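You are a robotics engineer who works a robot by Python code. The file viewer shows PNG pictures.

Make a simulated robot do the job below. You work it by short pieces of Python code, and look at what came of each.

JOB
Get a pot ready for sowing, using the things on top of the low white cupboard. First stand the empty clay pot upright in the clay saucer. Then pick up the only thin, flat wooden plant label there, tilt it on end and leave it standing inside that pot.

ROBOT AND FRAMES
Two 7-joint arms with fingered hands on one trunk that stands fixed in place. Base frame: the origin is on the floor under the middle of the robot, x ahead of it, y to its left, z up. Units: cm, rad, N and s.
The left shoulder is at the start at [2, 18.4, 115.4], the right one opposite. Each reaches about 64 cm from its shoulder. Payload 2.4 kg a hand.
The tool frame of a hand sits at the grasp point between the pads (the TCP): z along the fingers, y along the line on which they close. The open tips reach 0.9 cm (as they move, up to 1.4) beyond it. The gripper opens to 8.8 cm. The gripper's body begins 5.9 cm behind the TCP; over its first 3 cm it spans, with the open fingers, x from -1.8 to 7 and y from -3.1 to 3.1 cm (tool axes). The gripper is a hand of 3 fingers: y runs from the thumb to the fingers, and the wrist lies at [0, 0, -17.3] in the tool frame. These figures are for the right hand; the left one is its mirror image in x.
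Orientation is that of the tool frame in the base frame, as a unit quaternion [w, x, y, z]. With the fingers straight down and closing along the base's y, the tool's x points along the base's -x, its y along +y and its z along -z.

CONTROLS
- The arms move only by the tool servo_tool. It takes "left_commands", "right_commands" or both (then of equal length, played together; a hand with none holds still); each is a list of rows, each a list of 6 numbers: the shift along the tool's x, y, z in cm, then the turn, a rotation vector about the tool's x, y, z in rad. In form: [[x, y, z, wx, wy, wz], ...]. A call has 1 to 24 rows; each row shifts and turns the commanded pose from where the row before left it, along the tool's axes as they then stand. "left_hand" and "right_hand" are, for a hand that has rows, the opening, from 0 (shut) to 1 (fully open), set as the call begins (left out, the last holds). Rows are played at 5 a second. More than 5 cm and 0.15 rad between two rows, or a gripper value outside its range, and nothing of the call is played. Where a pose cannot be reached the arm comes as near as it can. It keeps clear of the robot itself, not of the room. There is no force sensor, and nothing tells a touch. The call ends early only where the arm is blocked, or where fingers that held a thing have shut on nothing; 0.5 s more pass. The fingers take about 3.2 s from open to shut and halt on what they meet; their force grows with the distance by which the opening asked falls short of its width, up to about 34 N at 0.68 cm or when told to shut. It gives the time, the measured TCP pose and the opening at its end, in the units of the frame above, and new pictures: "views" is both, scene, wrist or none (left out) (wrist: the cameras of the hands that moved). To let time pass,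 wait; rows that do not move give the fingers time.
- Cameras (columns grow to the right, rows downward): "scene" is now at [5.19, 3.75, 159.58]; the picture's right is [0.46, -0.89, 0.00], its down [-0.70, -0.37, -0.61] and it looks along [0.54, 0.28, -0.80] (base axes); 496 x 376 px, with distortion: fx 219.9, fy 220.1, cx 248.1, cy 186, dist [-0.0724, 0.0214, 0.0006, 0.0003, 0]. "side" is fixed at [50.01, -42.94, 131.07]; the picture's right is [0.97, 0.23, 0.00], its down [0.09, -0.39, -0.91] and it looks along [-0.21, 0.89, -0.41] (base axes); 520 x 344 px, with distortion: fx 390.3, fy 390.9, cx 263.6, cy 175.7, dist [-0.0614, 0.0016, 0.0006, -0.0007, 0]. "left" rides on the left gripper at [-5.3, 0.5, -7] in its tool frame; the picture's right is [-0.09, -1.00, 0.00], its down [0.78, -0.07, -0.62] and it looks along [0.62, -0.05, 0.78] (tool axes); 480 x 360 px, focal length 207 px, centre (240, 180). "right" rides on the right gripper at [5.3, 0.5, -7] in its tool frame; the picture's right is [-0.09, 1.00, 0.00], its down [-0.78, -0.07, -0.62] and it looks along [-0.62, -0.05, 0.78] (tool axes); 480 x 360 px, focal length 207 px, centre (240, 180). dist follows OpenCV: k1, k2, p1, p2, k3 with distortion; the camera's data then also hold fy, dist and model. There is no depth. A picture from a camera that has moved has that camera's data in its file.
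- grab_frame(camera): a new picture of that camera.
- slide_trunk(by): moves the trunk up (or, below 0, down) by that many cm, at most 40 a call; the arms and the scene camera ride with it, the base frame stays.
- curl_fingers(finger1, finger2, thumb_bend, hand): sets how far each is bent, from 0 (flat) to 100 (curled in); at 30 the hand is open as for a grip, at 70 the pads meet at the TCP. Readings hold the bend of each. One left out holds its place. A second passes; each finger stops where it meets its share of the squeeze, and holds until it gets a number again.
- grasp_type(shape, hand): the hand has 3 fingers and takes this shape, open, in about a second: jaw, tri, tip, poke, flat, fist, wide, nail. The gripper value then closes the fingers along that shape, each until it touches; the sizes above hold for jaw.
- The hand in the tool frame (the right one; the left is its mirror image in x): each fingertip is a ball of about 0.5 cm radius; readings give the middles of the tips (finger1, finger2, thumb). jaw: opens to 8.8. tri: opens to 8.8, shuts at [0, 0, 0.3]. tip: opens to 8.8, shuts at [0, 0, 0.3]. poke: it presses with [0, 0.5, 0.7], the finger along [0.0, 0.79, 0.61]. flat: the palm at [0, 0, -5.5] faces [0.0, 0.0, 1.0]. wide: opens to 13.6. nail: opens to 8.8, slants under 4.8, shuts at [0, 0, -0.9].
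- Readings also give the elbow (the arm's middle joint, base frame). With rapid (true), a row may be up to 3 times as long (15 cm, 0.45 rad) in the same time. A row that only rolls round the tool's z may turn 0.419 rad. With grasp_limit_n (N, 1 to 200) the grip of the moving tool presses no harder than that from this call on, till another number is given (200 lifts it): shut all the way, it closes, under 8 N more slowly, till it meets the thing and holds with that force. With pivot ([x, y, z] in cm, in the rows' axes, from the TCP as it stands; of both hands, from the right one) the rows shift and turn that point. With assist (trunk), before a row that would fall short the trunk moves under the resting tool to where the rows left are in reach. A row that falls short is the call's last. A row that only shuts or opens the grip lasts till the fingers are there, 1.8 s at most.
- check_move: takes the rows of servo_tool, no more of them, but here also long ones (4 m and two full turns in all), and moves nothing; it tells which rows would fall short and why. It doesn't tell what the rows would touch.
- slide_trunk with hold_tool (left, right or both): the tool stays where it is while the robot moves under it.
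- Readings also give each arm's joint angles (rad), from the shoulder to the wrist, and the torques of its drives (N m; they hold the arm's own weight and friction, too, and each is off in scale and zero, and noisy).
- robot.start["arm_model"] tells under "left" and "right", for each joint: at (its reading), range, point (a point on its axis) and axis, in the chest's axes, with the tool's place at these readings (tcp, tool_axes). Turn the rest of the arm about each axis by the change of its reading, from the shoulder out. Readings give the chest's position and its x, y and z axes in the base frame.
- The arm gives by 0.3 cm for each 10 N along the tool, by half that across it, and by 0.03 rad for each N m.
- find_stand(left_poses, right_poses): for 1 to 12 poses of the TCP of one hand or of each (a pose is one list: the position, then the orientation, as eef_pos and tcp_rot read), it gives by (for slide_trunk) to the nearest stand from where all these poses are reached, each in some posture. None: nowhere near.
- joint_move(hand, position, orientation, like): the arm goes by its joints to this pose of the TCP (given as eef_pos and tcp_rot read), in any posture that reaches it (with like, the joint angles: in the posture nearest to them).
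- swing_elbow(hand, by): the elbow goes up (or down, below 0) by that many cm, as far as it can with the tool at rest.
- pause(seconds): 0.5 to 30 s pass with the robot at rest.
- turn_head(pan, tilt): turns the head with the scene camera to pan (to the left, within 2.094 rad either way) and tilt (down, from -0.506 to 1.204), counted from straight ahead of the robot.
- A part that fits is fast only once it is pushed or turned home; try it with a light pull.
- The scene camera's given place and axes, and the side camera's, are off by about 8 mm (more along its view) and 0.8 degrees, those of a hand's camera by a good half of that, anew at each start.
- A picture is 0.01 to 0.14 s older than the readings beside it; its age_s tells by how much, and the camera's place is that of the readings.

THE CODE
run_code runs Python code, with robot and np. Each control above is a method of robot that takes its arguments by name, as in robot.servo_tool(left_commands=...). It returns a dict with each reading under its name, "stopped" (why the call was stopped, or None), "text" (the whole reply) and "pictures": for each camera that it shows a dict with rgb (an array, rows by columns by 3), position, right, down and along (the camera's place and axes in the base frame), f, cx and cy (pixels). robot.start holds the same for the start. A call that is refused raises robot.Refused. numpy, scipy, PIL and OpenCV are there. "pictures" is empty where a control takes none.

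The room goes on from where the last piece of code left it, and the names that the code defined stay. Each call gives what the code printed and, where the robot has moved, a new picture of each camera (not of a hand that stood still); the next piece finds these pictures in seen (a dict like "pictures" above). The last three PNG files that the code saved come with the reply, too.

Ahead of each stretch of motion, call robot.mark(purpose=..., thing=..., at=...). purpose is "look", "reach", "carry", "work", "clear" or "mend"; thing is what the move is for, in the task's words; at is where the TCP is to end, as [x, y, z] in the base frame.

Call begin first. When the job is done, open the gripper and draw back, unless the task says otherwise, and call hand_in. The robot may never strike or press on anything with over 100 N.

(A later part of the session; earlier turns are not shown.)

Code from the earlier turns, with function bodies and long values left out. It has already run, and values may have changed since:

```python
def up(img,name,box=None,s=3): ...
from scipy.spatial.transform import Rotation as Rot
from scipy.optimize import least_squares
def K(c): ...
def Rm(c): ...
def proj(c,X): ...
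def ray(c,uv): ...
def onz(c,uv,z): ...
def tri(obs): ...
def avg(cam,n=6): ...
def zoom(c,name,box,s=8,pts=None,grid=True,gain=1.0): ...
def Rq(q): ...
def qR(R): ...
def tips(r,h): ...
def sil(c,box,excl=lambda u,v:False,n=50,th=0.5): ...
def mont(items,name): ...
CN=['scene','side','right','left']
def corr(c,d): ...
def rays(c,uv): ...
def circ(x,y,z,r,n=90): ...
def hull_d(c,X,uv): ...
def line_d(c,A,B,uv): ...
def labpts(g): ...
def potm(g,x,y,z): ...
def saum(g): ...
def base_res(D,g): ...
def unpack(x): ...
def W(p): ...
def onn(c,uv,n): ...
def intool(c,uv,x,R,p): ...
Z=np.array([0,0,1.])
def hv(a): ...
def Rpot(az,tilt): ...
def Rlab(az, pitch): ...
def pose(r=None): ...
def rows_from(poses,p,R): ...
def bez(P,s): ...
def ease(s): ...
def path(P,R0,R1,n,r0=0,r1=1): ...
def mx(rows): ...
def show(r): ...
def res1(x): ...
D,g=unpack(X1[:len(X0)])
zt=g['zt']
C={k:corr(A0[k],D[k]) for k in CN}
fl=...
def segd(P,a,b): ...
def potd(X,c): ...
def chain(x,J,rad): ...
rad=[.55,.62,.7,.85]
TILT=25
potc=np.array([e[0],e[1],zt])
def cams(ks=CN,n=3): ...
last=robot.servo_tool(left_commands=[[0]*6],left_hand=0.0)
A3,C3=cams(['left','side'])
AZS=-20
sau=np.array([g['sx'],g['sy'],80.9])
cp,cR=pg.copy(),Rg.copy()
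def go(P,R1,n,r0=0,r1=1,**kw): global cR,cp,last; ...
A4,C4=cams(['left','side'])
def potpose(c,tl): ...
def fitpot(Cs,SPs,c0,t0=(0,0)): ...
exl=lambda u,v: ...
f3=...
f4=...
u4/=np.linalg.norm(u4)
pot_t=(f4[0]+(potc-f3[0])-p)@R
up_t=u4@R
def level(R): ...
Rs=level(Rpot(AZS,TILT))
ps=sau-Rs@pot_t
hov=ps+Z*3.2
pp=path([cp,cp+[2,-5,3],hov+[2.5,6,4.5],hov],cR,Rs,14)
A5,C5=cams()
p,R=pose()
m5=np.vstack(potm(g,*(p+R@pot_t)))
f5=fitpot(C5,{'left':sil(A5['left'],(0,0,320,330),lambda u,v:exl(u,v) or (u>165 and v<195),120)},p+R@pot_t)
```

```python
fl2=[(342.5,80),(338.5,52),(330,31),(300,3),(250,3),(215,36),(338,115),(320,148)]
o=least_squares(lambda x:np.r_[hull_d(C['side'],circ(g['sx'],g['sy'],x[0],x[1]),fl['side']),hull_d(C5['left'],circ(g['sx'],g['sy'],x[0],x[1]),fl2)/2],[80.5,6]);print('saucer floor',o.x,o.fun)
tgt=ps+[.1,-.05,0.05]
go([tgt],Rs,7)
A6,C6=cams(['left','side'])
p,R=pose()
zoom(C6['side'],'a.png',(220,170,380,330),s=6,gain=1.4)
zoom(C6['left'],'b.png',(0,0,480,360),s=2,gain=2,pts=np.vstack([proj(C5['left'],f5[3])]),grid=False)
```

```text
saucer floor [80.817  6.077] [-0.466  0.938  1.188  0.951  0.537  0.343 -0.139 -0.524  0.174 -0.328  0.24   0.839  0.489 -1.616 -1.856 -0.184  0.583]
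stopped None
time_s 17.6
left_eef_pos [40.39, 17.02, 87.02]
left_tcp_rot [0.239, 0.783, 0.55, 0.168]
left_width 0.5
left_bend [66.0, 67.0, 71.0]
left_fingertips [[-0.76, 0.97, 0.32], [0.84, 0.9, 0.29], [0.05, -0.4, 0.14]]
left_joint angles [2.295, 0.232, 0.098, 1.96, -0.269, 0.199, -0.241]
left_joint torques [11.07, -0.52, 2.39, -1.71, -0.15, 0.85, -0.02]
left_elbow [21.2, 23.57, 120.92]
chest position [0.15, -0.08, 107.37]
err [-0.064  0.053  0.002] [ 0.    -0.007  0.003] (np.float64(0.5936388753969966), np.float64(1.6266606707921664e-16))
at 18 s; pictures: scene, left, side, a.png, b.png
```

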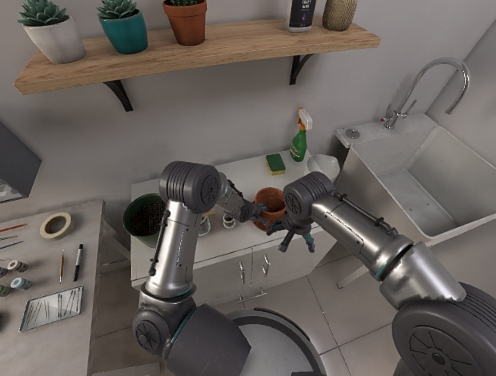

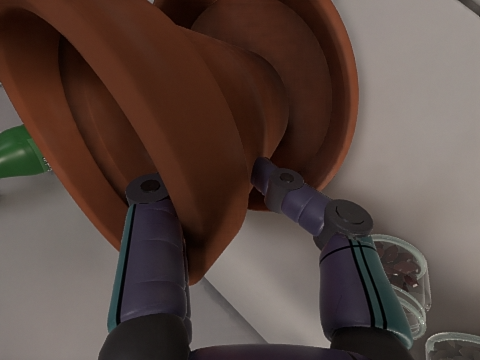

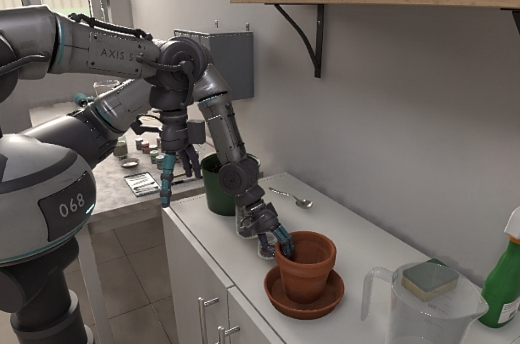

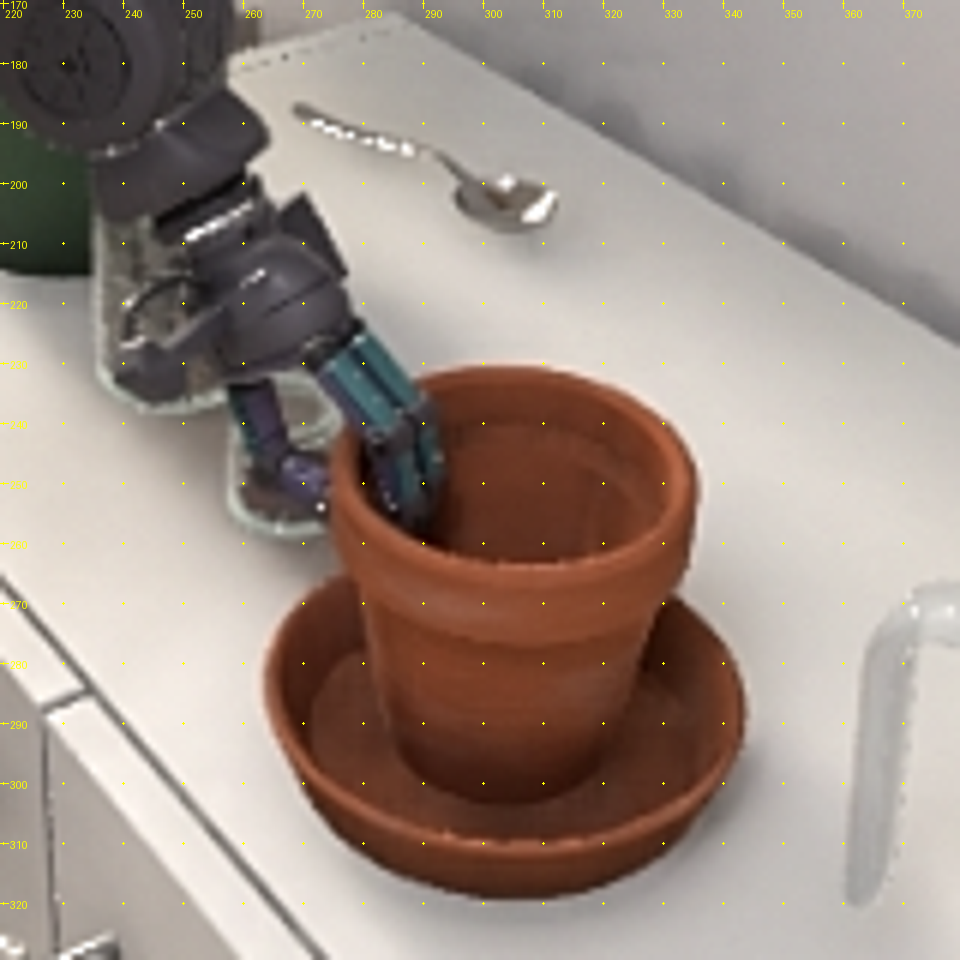

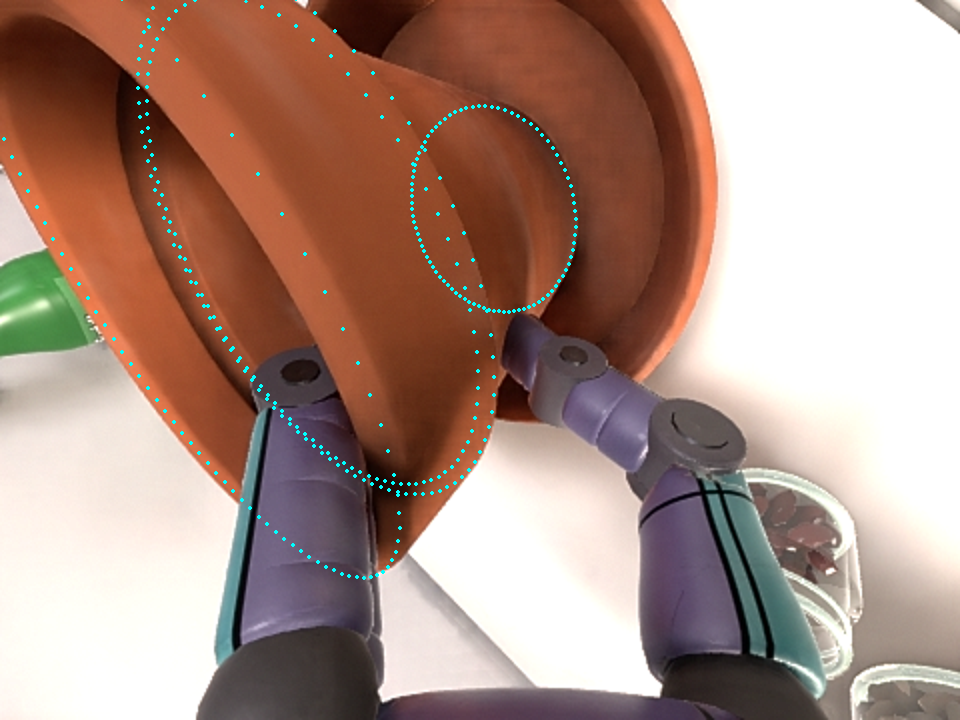

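```python
Hs=np.array(chain(-.8,[(2.45,.38),(3.2,-.75),(3.3,-3.0),(1.9,-6)],rad)+chain(.8,[(2.45,.38),(3.2,-.75),(3.3,-3.0),(1.9,-6)],rad)+chain(0,[(-2.65,.25),(-3.25,-.85),(-3.8,-3.0),(-1.9,-6)],rad))
pot2=np.array([44.65,15.55,80.9])
out=Z*np.cos(np.radians(18))-hv(AZS)*np.sin(np.radians(18))
P=[cp+out*4,cp+out*7.3]
cl_=[round(float((potd(q+Hs[:,:3]@Q.T,pot2)-Hs[:,3]).min()),2) for q,Q in path([cp]+P,cR,cR,14)]; print(cl_)
if min(cl_)>0.1:
    robot.mark(purpose='clear',thing='empty clay pot',at=[float(v) for v in P[-1]])
    last=robot.servo_tool(left_commands=[[0]*6],left_hand=0.45); print(last['left_width'],last['stopped'])
    if last['left_width']>3.6: go(P,cR,6)
A7,C7=cams(n=4)
m7=np.vstack(potm(g,*pot2))
zoom(C7['side'],'a.png',(220,170,380,330),s=6,gain=1.4,pts=proj(C7['side'],m7[::3]))
zoom(C7['left'],'b.png',(0,0,480,360),s=2,gain=2,pts=proj(C7['left'],m7),grid=False)
zoom(C7['scene'],'c.png',(170,160,310,260),s=8,gain=1.6)
```

```text
[0.68, 0.92, 1.06, 1.18, 1.02, 0.93, 1.08, 1.41, 1.85, 2.27, 2.53, 2.79, 3.02, 3.18]
3.91 None
stopped None
time_s 20.7
left_eef_pos [38.5, 17.8, 94.05]
left_tcp_rot [0.238, 0.783, 0.55, 0.167]
left_width 3.9
left_bend [52.0, 52.0, 52.0]
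left_fingertips [[-0.84, 2.55, 0.38], [0.74, 2.52, 0.4], [0.0, -2.59, 0.2]]
left_joint angles [2.602, 0.271, 0.063, 2.103, -0.267, 0.037, -0.236]
left_joint torques [7.65, -1.1, 1.41, -1.18, 0.0, 0.13, 0.03]
left_elbow [16.32, 25.06, 125.71]
chest position [0.13, -0.09, 107.37]
err [0.166 0.062 0.089] [ 0.001 -0.004  0.003] (np.float64(1.6004499314129037), np.float64(2.2967525441635616e-16))
at 21 s; pictures: scene, left, side, a.png, b.png, c.png
```

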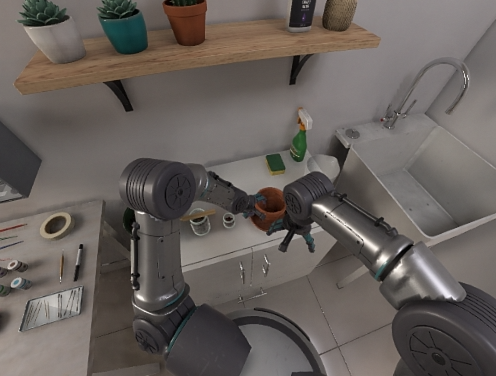

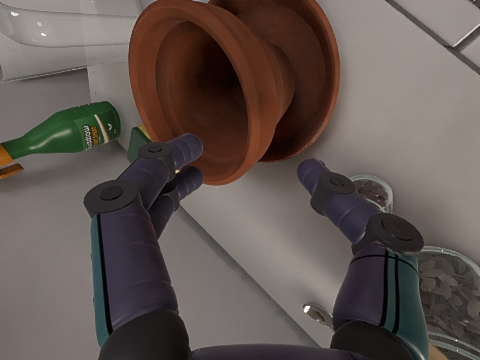

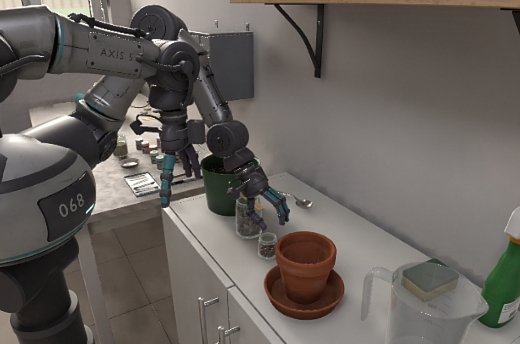

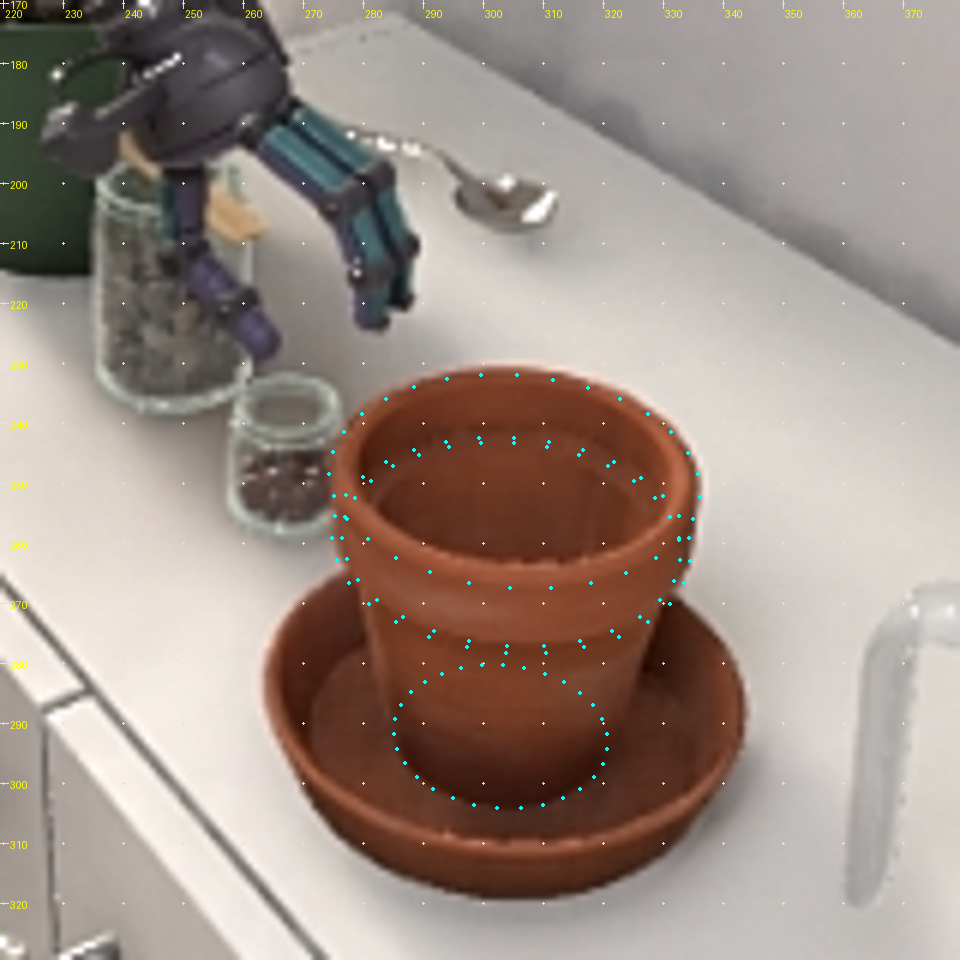

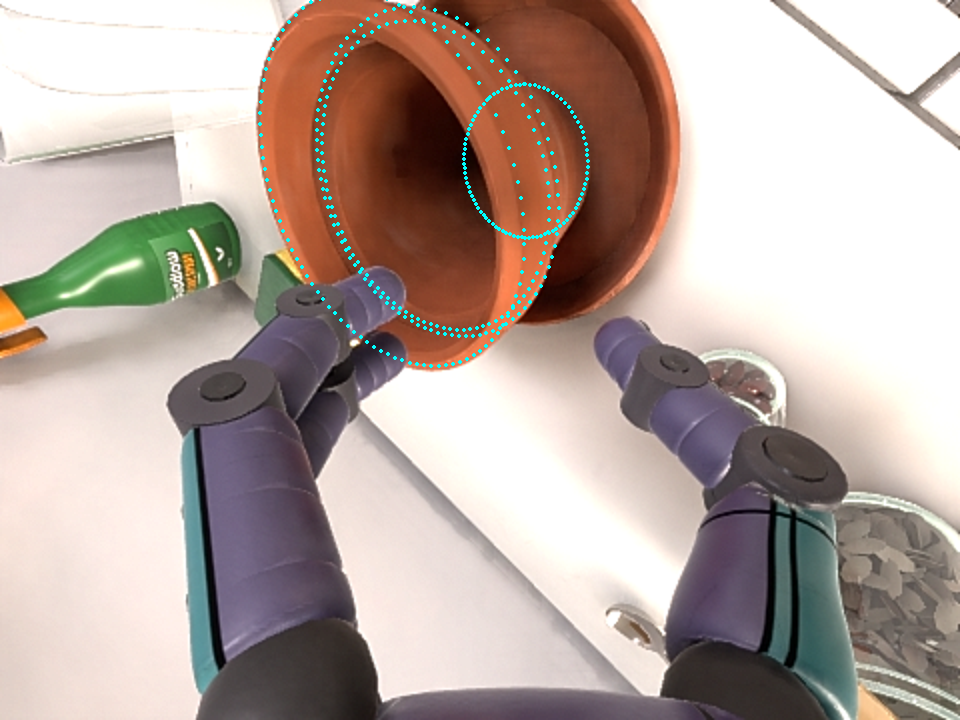

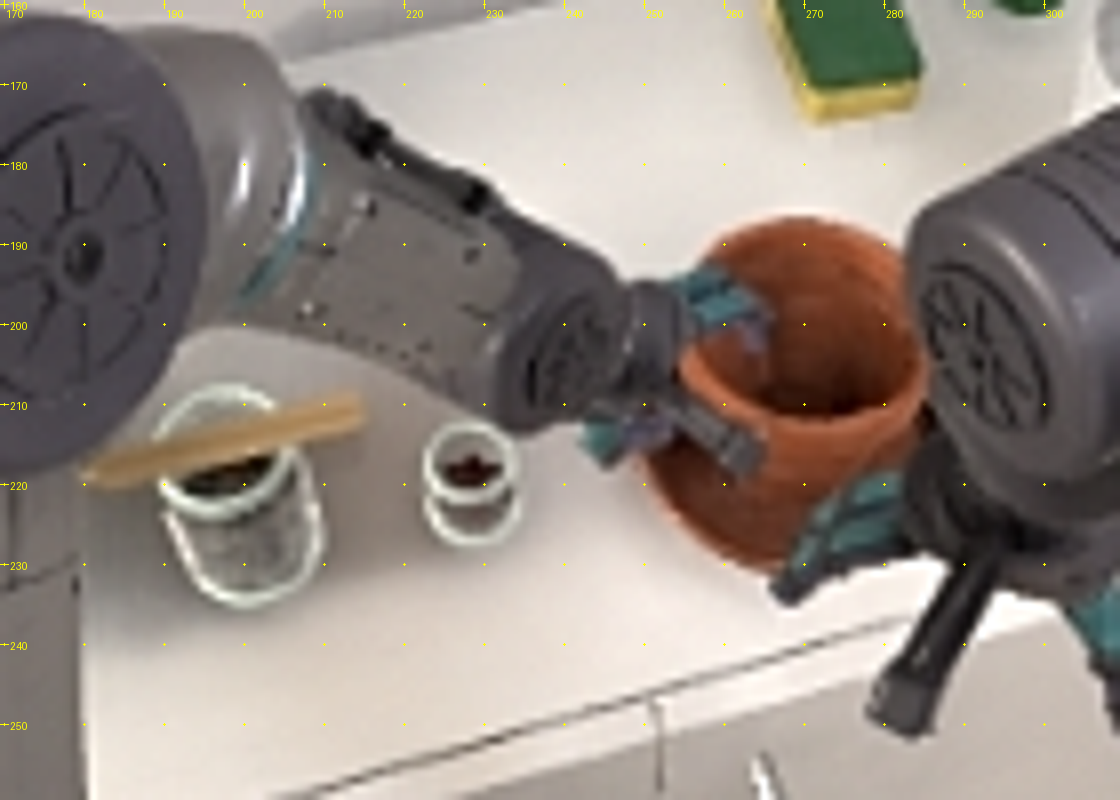

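```python
r7=last
la=np.degrees(g['la'])
Rl=Rlab(la-180,100)
pl=np.array([g['lx'],g['ly'],g['lz']])+hv(la)*1.4-Rl[:,2]*0.25
robot.mark(purpose='reach',thing='wooden plant label',at=[float(v) for v in pl])
go([cp+[-2,5,1.5],pl+[0,0,6],pl+Z*2.8],Rl,14)
r8=last
A8,C8=cams(['left','side','scene'],4)
L=np.array(list(labpts(g).values()))
zoom(C8['side'],'a.png',(215,140,305,240),s=10,gain=1.4,pts=proj(C8['side'],np.vstack([L,tips(last,'left')])))
zoom(C8['left'],'b.png',(150,80,350,300),s=5,gain=1.5,pts=proj(C8['left'],np.vstack([L,tips(last,'left')])))
```

```text
stopped None
time_s 24.0
left_eef_pos [32.34, 31.45, 92.34]
left_tcp_rot [-0.08, 0.378, 0.922, 0.032]
left_width 3.9
left_bend [52.0, 52.0, 52.0]
left_fingertips [[-0.84, 2.55, 0.38], [0.74, 2.52, 0.4], [0.0, -2.59, 0.2]]
left_joint angles [2.409, 0.051, -0.401, 1.7, 0.101, -0.817, 0.374]
left_joint torques [8.59, -1.08, -0.66, -1.27, 0.04, -0.03, 0.08]
left_elbow [19.68, 20.77, 123.46]
chest position [0.13, -0.09, 107.37]
err [0.043 0.062 0.003] [-0.002 -0.     0.001] (np.float64(1.8072110968003514), np.float64(0.12454111622472422))
at 24 s; pictures: scene, left, side, a.png, b.png
```

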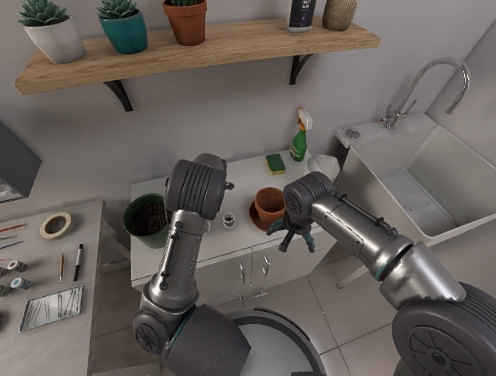

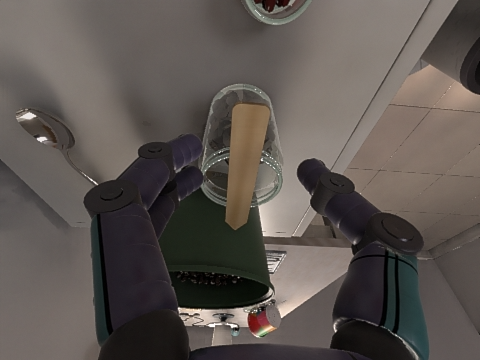

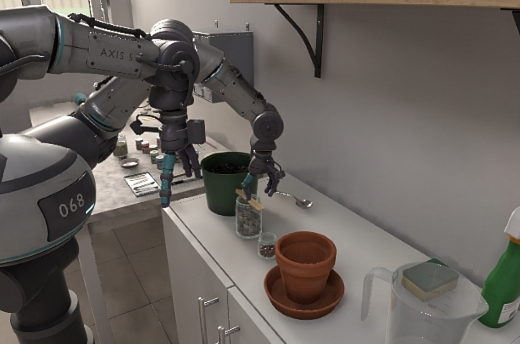

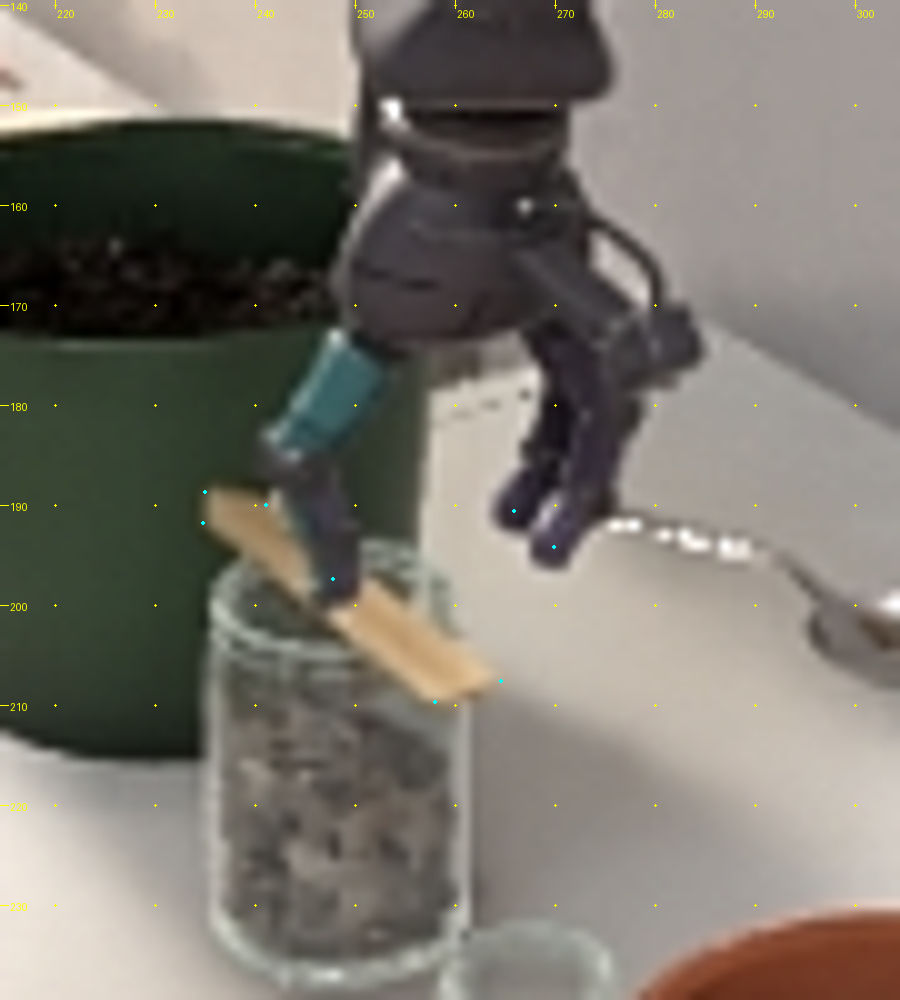

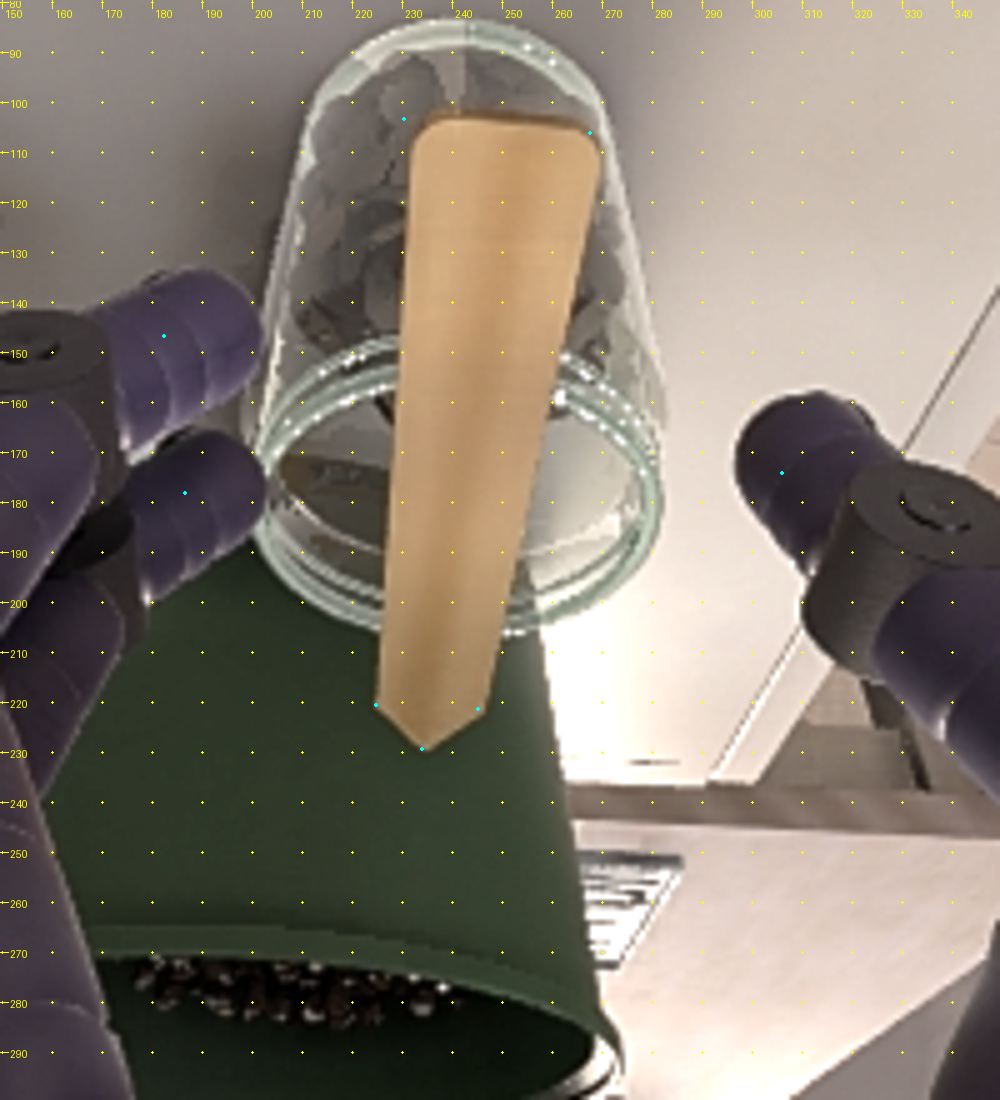

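```python
pl2=pl+[-.05,-.05,-.1]
go([pl2],Rl,5)
r9=last
A9,C9=cams(['left','side'],4)
zoom(C9['side'],'a.png',(215,150,305,240),s=10,gain=1.4,pts=proj(C9['side'],np.vstack([L,tips(last,'left')])))
zoom(C9['left'],'b.png',(150,100,350,300),s=5,gain=1.5,pts=proj(C9['left'],np.vstack([L,tips(last,'left')])))
print(tips(last,'left'))
```

```text
stopped None
time_s 25.2
left_eef_pos [32.33, 31.42, 89.45]
left_tcp_rot [-0.079, 0.378, 0.922, 0.031]
left_width 3.9
left_bend [52.0, 52.0, 52.0]
left_fingertips [[-0.84, 2.55, 0.38], [0.74, 2.52, 0.4], [0.0, -2.59, 0.2]]
left_joint angles [2.332, 0.07, -0.382, 1.709, 0.113, -0.73, 0.379]
left_joint torques [9.32, -1.27, -0.4, -0.89, -0.01, 0.07, 0.03]
left_elbow [21.1, 21.04, 121.93]
chest position [0.14, -0.09, 107.37]
err [0.083 0.082 0.013] [-0.005 -0.002  0.001] (np.float64(0.7611861732848252), np.float64(2.584812567011597e-16))
[[34.663 32.7   88.927]
 [33.53  33.774 89.174]
 [30.488 29.598 89.26 ]]
at 25 s; pictures: scene, left, side, a.png, b.png
```

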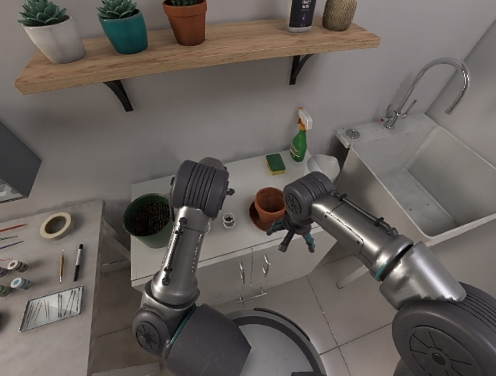

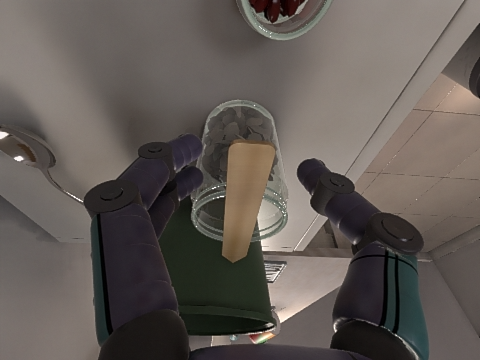

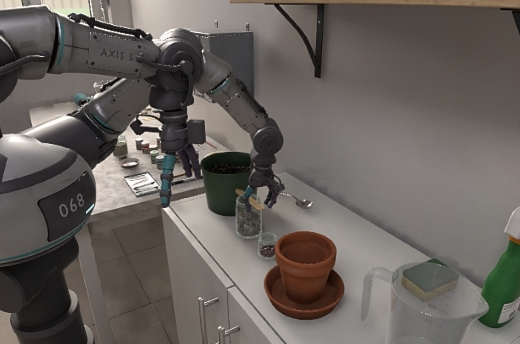

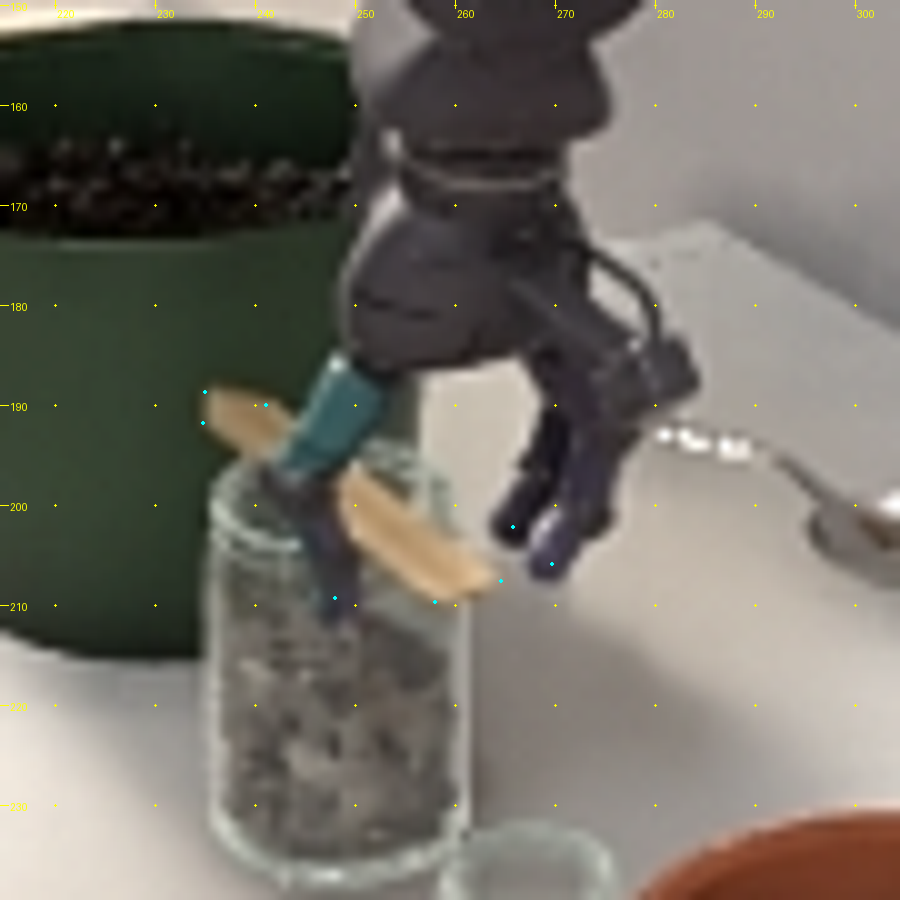

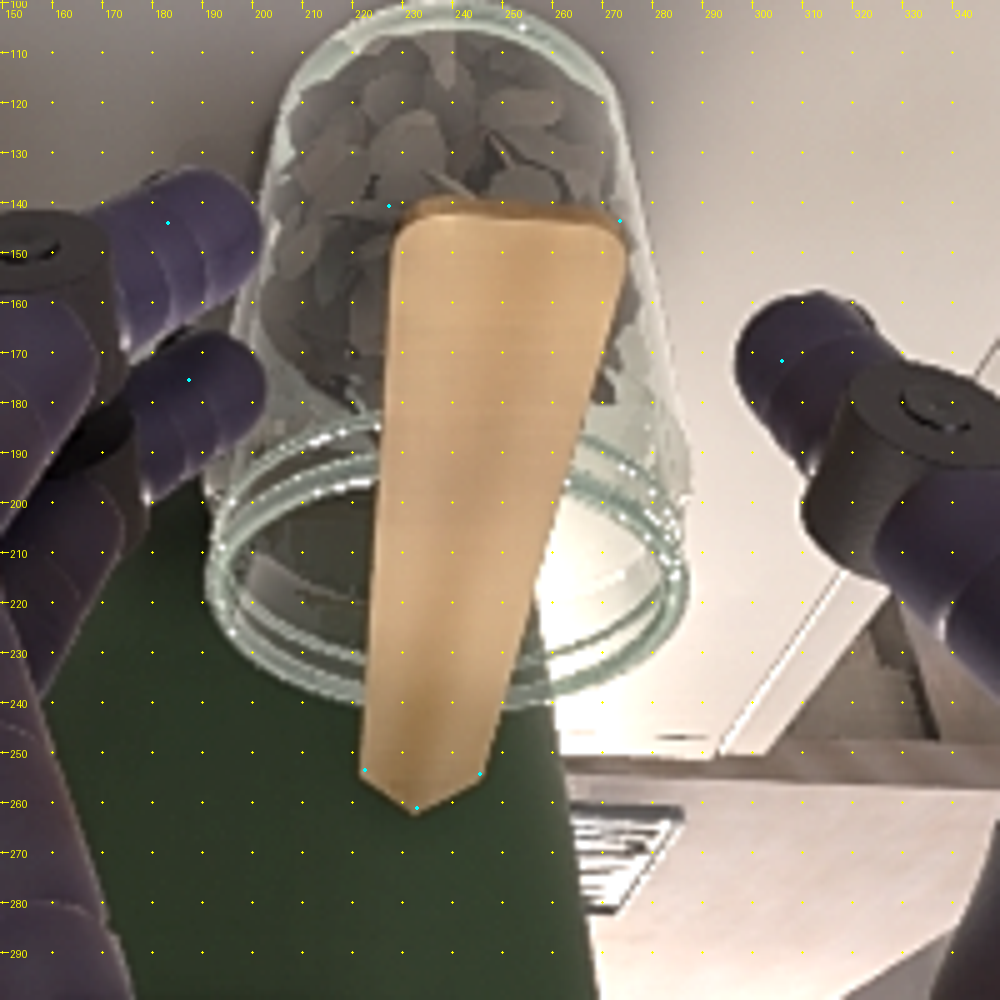

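```python
last=robot.servo_tool(left_commands=[[0]*6],left_hand=0.0,grasp_limit_n=7); show(last)
r10=last
A10,C10=cams(['left','side'],4)
zoom(C10['side'],'a.png',(215,150,305,240),s=10,gain=1.4,pts=proj(C10['side'],np.vstack([L,tips(last,'left')])))
zoom(C10['left'],'b.png',(150,100,350,300),s=5,gain=1.5,pts=proj(C10['left'],np.vstack([L,tips(last,'left')])))
```

```text
stopped None
time_s 27.1
left_eef_pos [32.32, 31.43, 89.47]
left_tcp_rot [-0.079, 0.379, 0.922, 0.032]
left_width 0.88
left_bend [71.0, 71.0, 68.0]
left_fingertips [[-0.87, 0.48, 0.15], [0.79, 0.43, 0.05], [-0.02, -0.41, -0.09]]
left_joint angles [2.332, 0.068, -0.382, 1.709, 0.113, -0.73, 0.379]
left_joint torques [9.3, -1.5, -0.51, -1.03, 0.01, 0.02, 0.03]
left_elbow [21.1, 21.04, 121.93]
chest position [0.14, -0.09, 107.37]
at 27 s; pictures: scene, left, side, a.png, b.png
```

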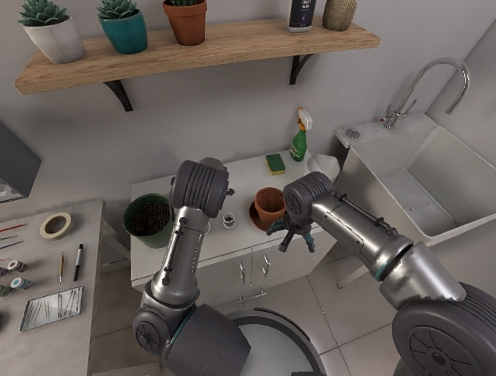

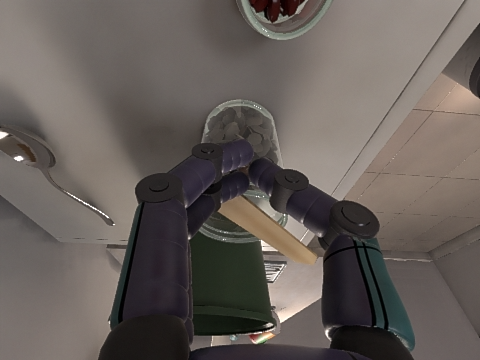

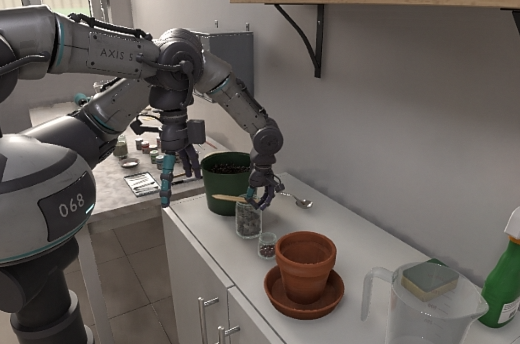

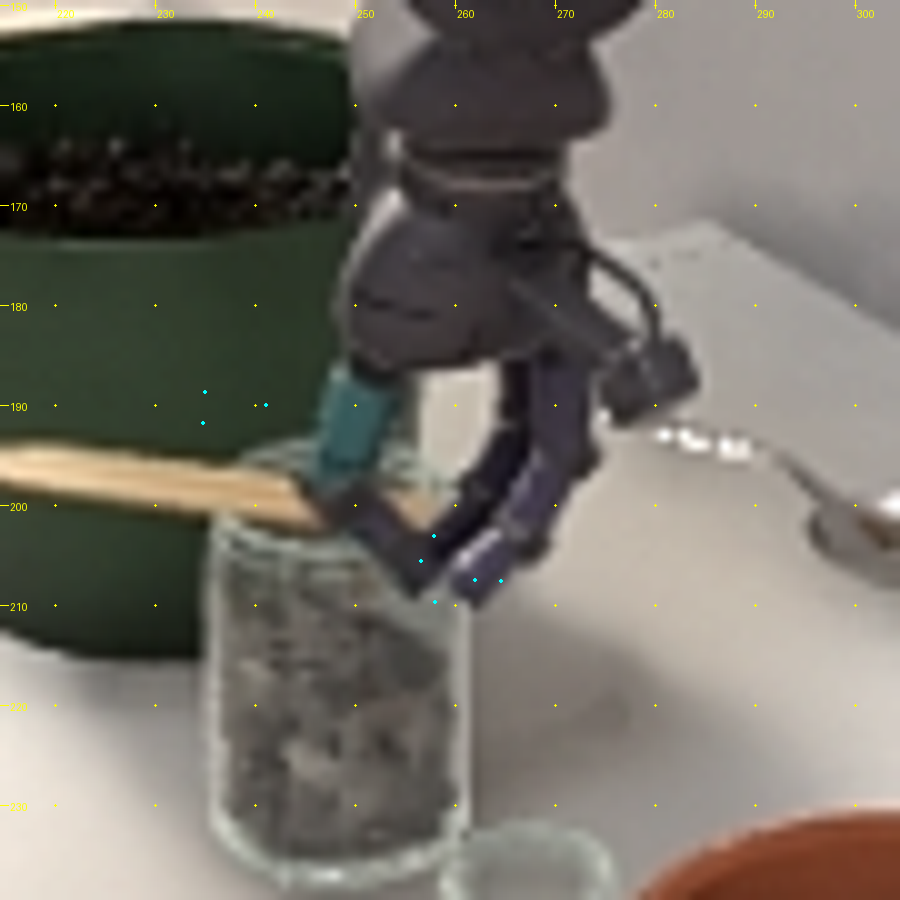

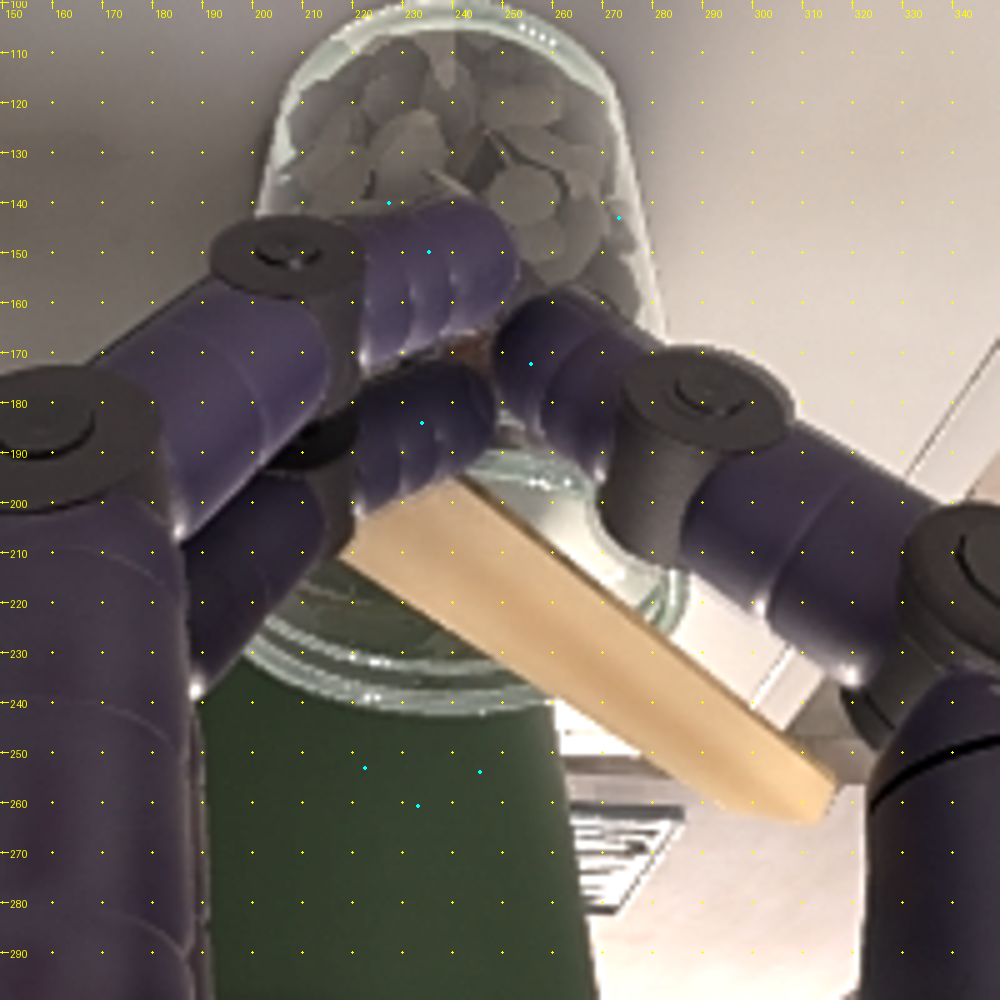

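```python
A10,C10=cams(CN,6)
zoom(C10['side'],'a.png',(195,170,285,240),s=12,gain=1.4)
zoom(C10['right'],'b.png',(380,0,480,130),s=8,gain=1.5)
zoom(C10['left'],'c.png',(170,130,340,290),s=7,gain=2.2)
```

```text
at 27 s; pictures: a.png, b.png, c.png
```

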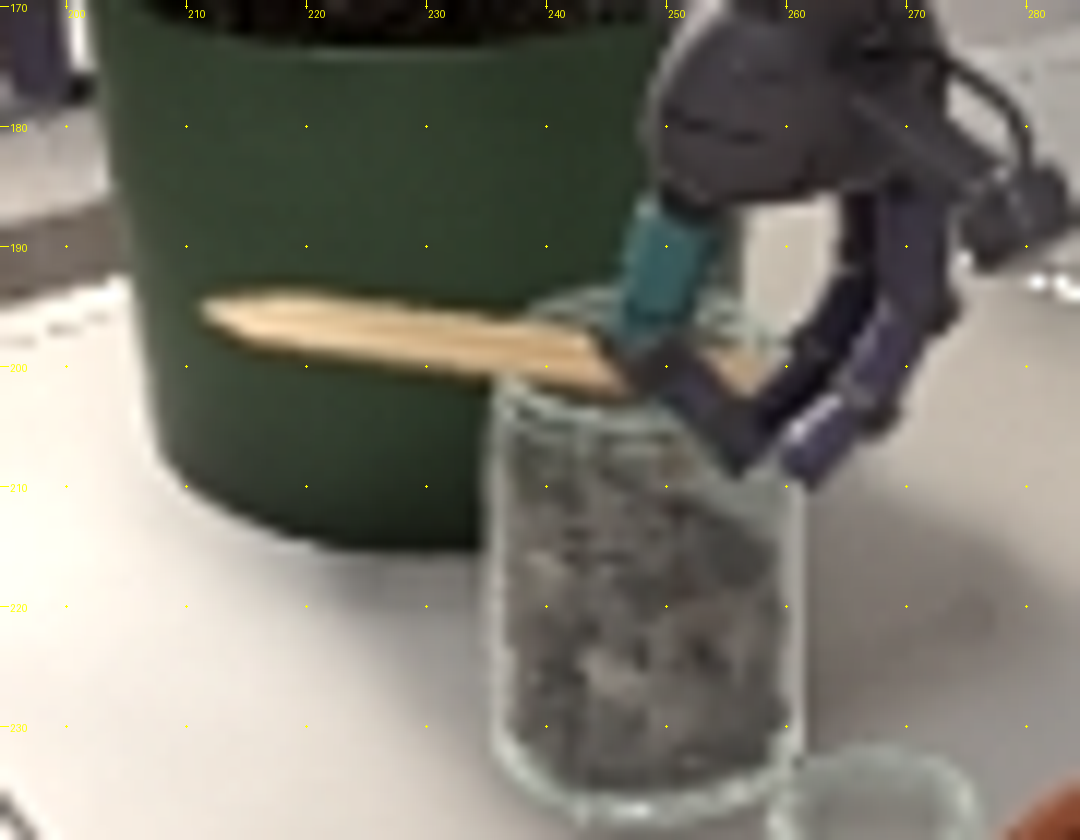

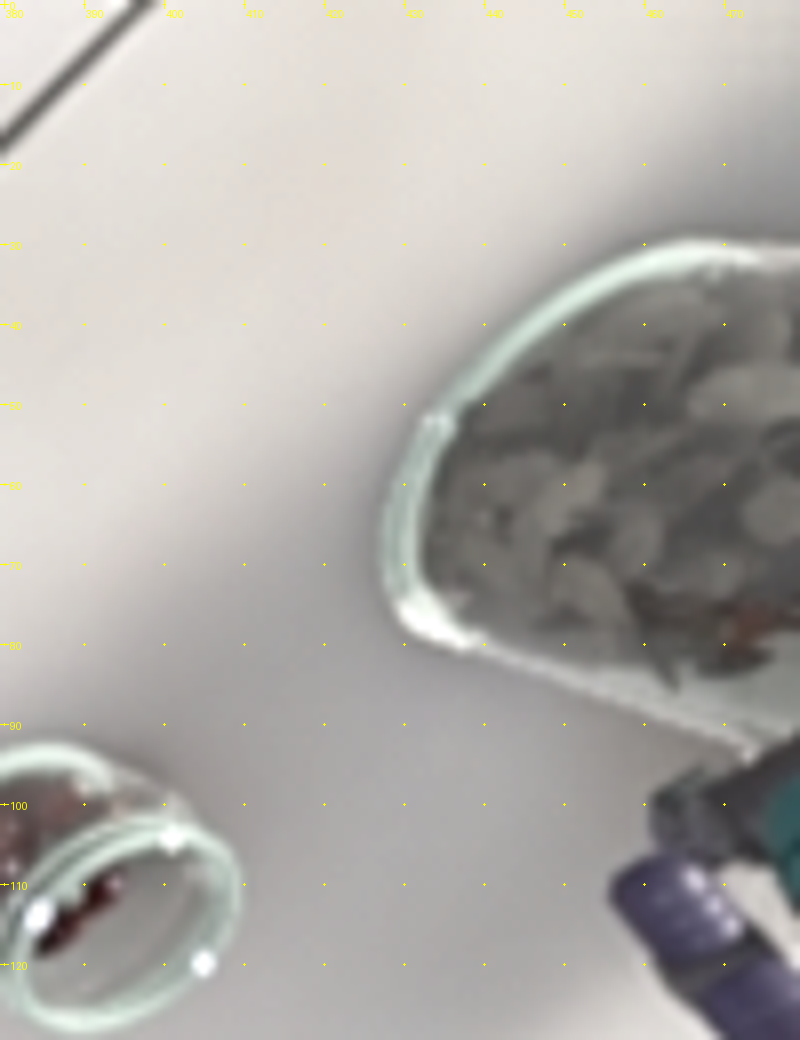

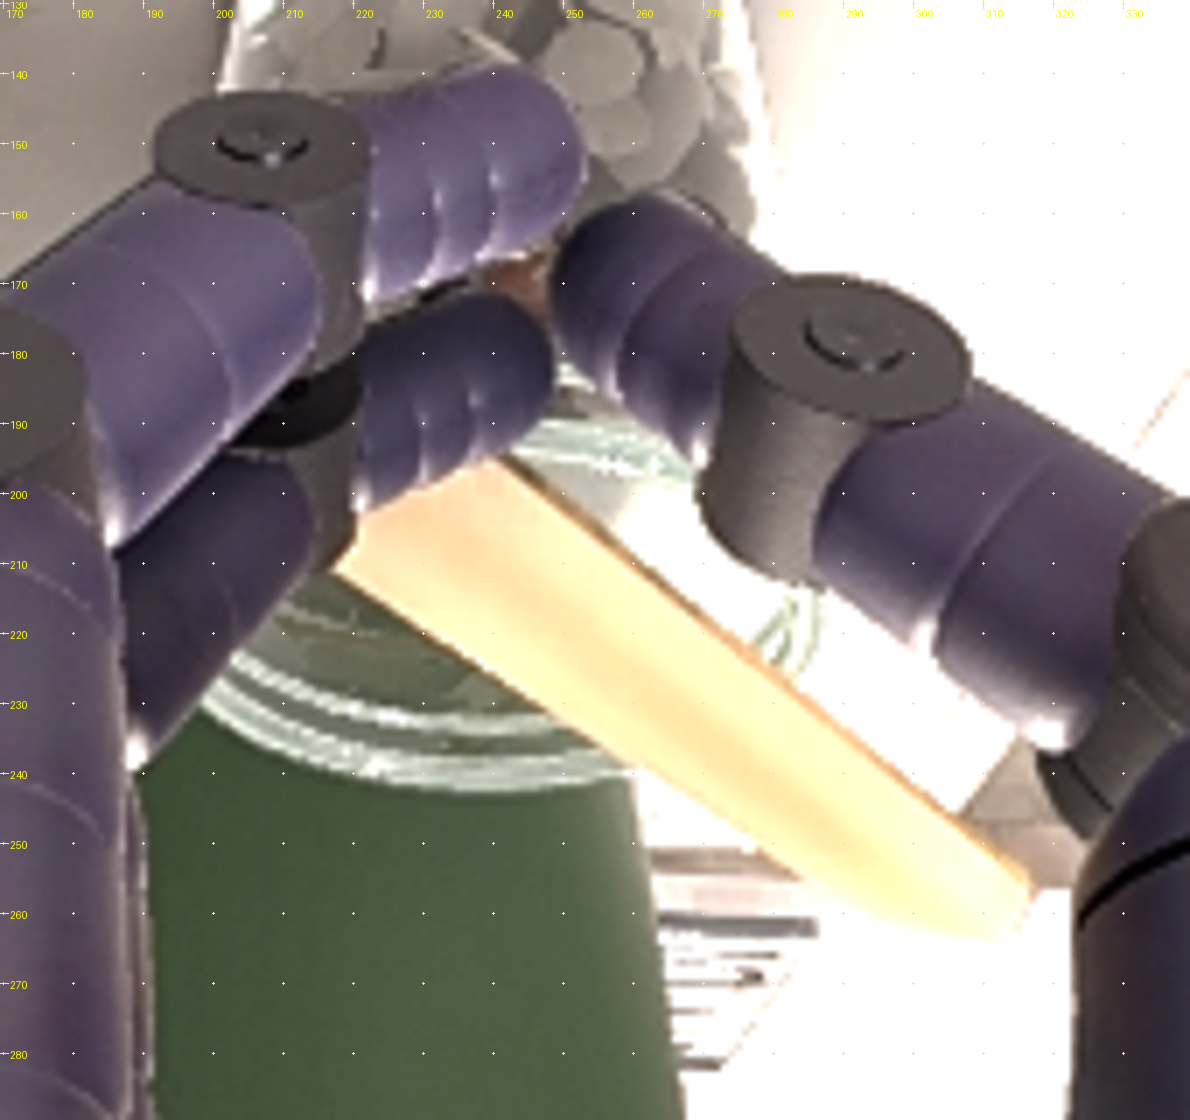

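```python
def lab3(x):
    # x: square-end centre (top face), yaw, pitch, roll
    Q=Rot.from_euler('ZYX',x[3:6]).as_matrix(); a,b=Q[:,0],-Q[:,1]; o=np.array(x[:3]); w=LW/2
    return dict(f=o-b*w,b=o+b*w,tip=o+a*LL,sf=o+a*LS-b*w,sb=o+a*LS+b*w)
# label size from the two close views before the slip
def f(x):
    global LW,LL,LS
    LW,LL,LS=x[4:7]; Lq=lab3([*x[:4],0,0]); P=[Lq[k] for k in ['f','b','tip','sf','sb']]
    return np.r_[(proj(C8['left'],P)-[(270.7,105.3),(232,102.5),(234.5,230),(246.3,221.8),(224.8,220.8)]).ravel(),
                 (proj(C9['left'],P)-[(276,144.8),(228,141.5),(232.5,262.3),(246.3,255),(221.5,254.3)]).ravel(),
                 (proj(C['left'],P[2:])-[(180.5,69.3),(192,66.7),(181.7,56.3)]).ravel(),(proj(C['side'],P[:3])-[(258.3,209.7),(264.8,207.2),(235,188.5)]).ravel()]
o=least_squares(f,[g['lx'],g['ly'],g['lz'],g['la'],1.7,11.8,10.4]); f(o.x); print(o.x,o.fun)
LZ=o.x[2]
def f(x):
    Lq=lab3(x); cL,cS=C10['left'],C10['side']
    return np.r_[(proj(cL,[Lq['tip'],Lq['sf'],Lq['sb']])-[(312.5,263.8),(317,257),(296.5,260.8)]).ravel(),(proj(cS,[Lq['tip'],Lq['sf'],Lq['sb']])-[(211,195),(215.5,197.7),(218,193.8)]).ravel(),
       line_d(cL,Lq['f'],Lq['sf'],[(240,195),(280,226.3)]),line_d(cL,Lq['b'],Lq['sb'],[(217,211),(260,238.5)]),line_d(cS,Lq['b'],Lq['sb'],[(243,197),(257,199)]),line_d(cS,Lq['f'],Lq['sf'],[(245,201.8)]),x[5]*30]
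o=least_squares(f,[31.5,34,89.3,3.0,0,0]); xl=o.x; print(xl,np.degrees(xl[3:]),o.fun); print(lab3(xl))
o=least_squares(lambda x:f([x[0],x[1],LZ,x[2],0,0]),[31.5,34,3.0]); print('flat',o.x,o.fun); xlf=np.array([o.x[0],o.x[1],LZ,o.x[2],0,0])
# jar rim (outer) before the slip
j9=[(190.5,215),(200,230.5),(220,240),(252,241.3),(270,237.3),(287.5,218),(224,190.5),(266,195)]
j8=[(200,181),(210,198),(224,205.5),(252,207),(270,201),(282.5,180),(228,152.5),(261,155)]
o=least_squares(lambda x:np.r_[hull_d(C9['left'],circ(x[0],x[1],LZ-.3,x[2]),j9),hull_d(C8['left'],circ(x[0],x[1],LZ-.3,x[2]),j8)],[29,35,2.9]); jar=o.x; print('jar',jar,o.fun)
print(hull_d(C10['left'],circ(jar[0],jar[1],LZ-.3,jar[2]),[(200,231.5),(220,241),(240,242.7),(259,241.2),(286.5,218)]))
for x in (xl,xlf):
    Lq=lab3(x); a=(Lq['tip']-x[:3])/LL; com=x[:3]+a*5.56; print('com',com,np.linalg.norm(com[:2]-jar[:2]),[np.linalg.norm(Lq[k][:2]-jar[:2]) for k in 'fb'])
print(tips(last,'left'))
zoom(C10['left'],'c.png',(170,130,340,290),s=6,gain=1.5,pts=proj(C10['left'],np.vstack([list(lab3(xl).values()),circ(jar[0],jar[1],LZ-.3,jar[2])])))
```

```text
[33.264 30.338 89.392  2.357  1.768 11.851 10.369] [-0.665  0.847 -0.743  0.444 -0.512  0.115 -0.532  0.218 -0.364  0.214  0.639 -0.542  0.336 -0.716  0.542 -0.126 -0.112  0.256  0.733  0.029 -0.049
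 -0.063  0.178  0.242  0.666 -0.398 -0.548 -0.159 -0.155  0.202  0.071 -0.155]
[32.164 33.381 89.6    3.084  0.02   0.007] [176.681   1.166   0.379] [ 0.854  0.275  0.175 -0.775 -1.227  0.442 -0.323  0.205 -0.376 -0.157  0.029  0.434  0.195 -0.233  0.163 -0.008  0.003 -0.434 -0.848  0.199]
{'f': array([32.112, 32.499, 89.606]), 'b': array([32.215, 34.264, 89.594]), 'tip': array([20.335, 34.067, 89.359]), 'sf': array([21.763, 33.099, 89.395]), 'sb': array([21.865, 34.864, 89.383])}
flat [32.194 33.57   3.102] [ 1.139  0.563 -0.053 -0.952 -1.259  0.553 -0.298  0.132 -0.231 -0.133  0.041  0.396 -0.081 -0.364  0.51   0.088  0.212 -0.085 -0.551  0.   ]
jar [29.021 34.503  2.829] [ 0.705  0.177  0.847  0.527  0.991 -1.314  0.65  -1.113 -1.802 -1.022 -0.065  0.265  0.931 -0.174  1.089  0.877]
[ 1.332  2.193  1.576  1.97  -2.178]
com [26.614 33.703 89.487] 2.5363780667730547 [np.float64(3.684224286067481), np.float64(3.2028371383908407)]
com [26.638 33.792 89.392] 2.4870444090673827 [np.float64(3.6251392075955575), np.float64(3.208085107694497)]
[[33.249 31.186 89.174]
 [32.063 32.289 89.554]
 [32.057 31.114 89.556]]
at 27 s; pictures: c.png
```

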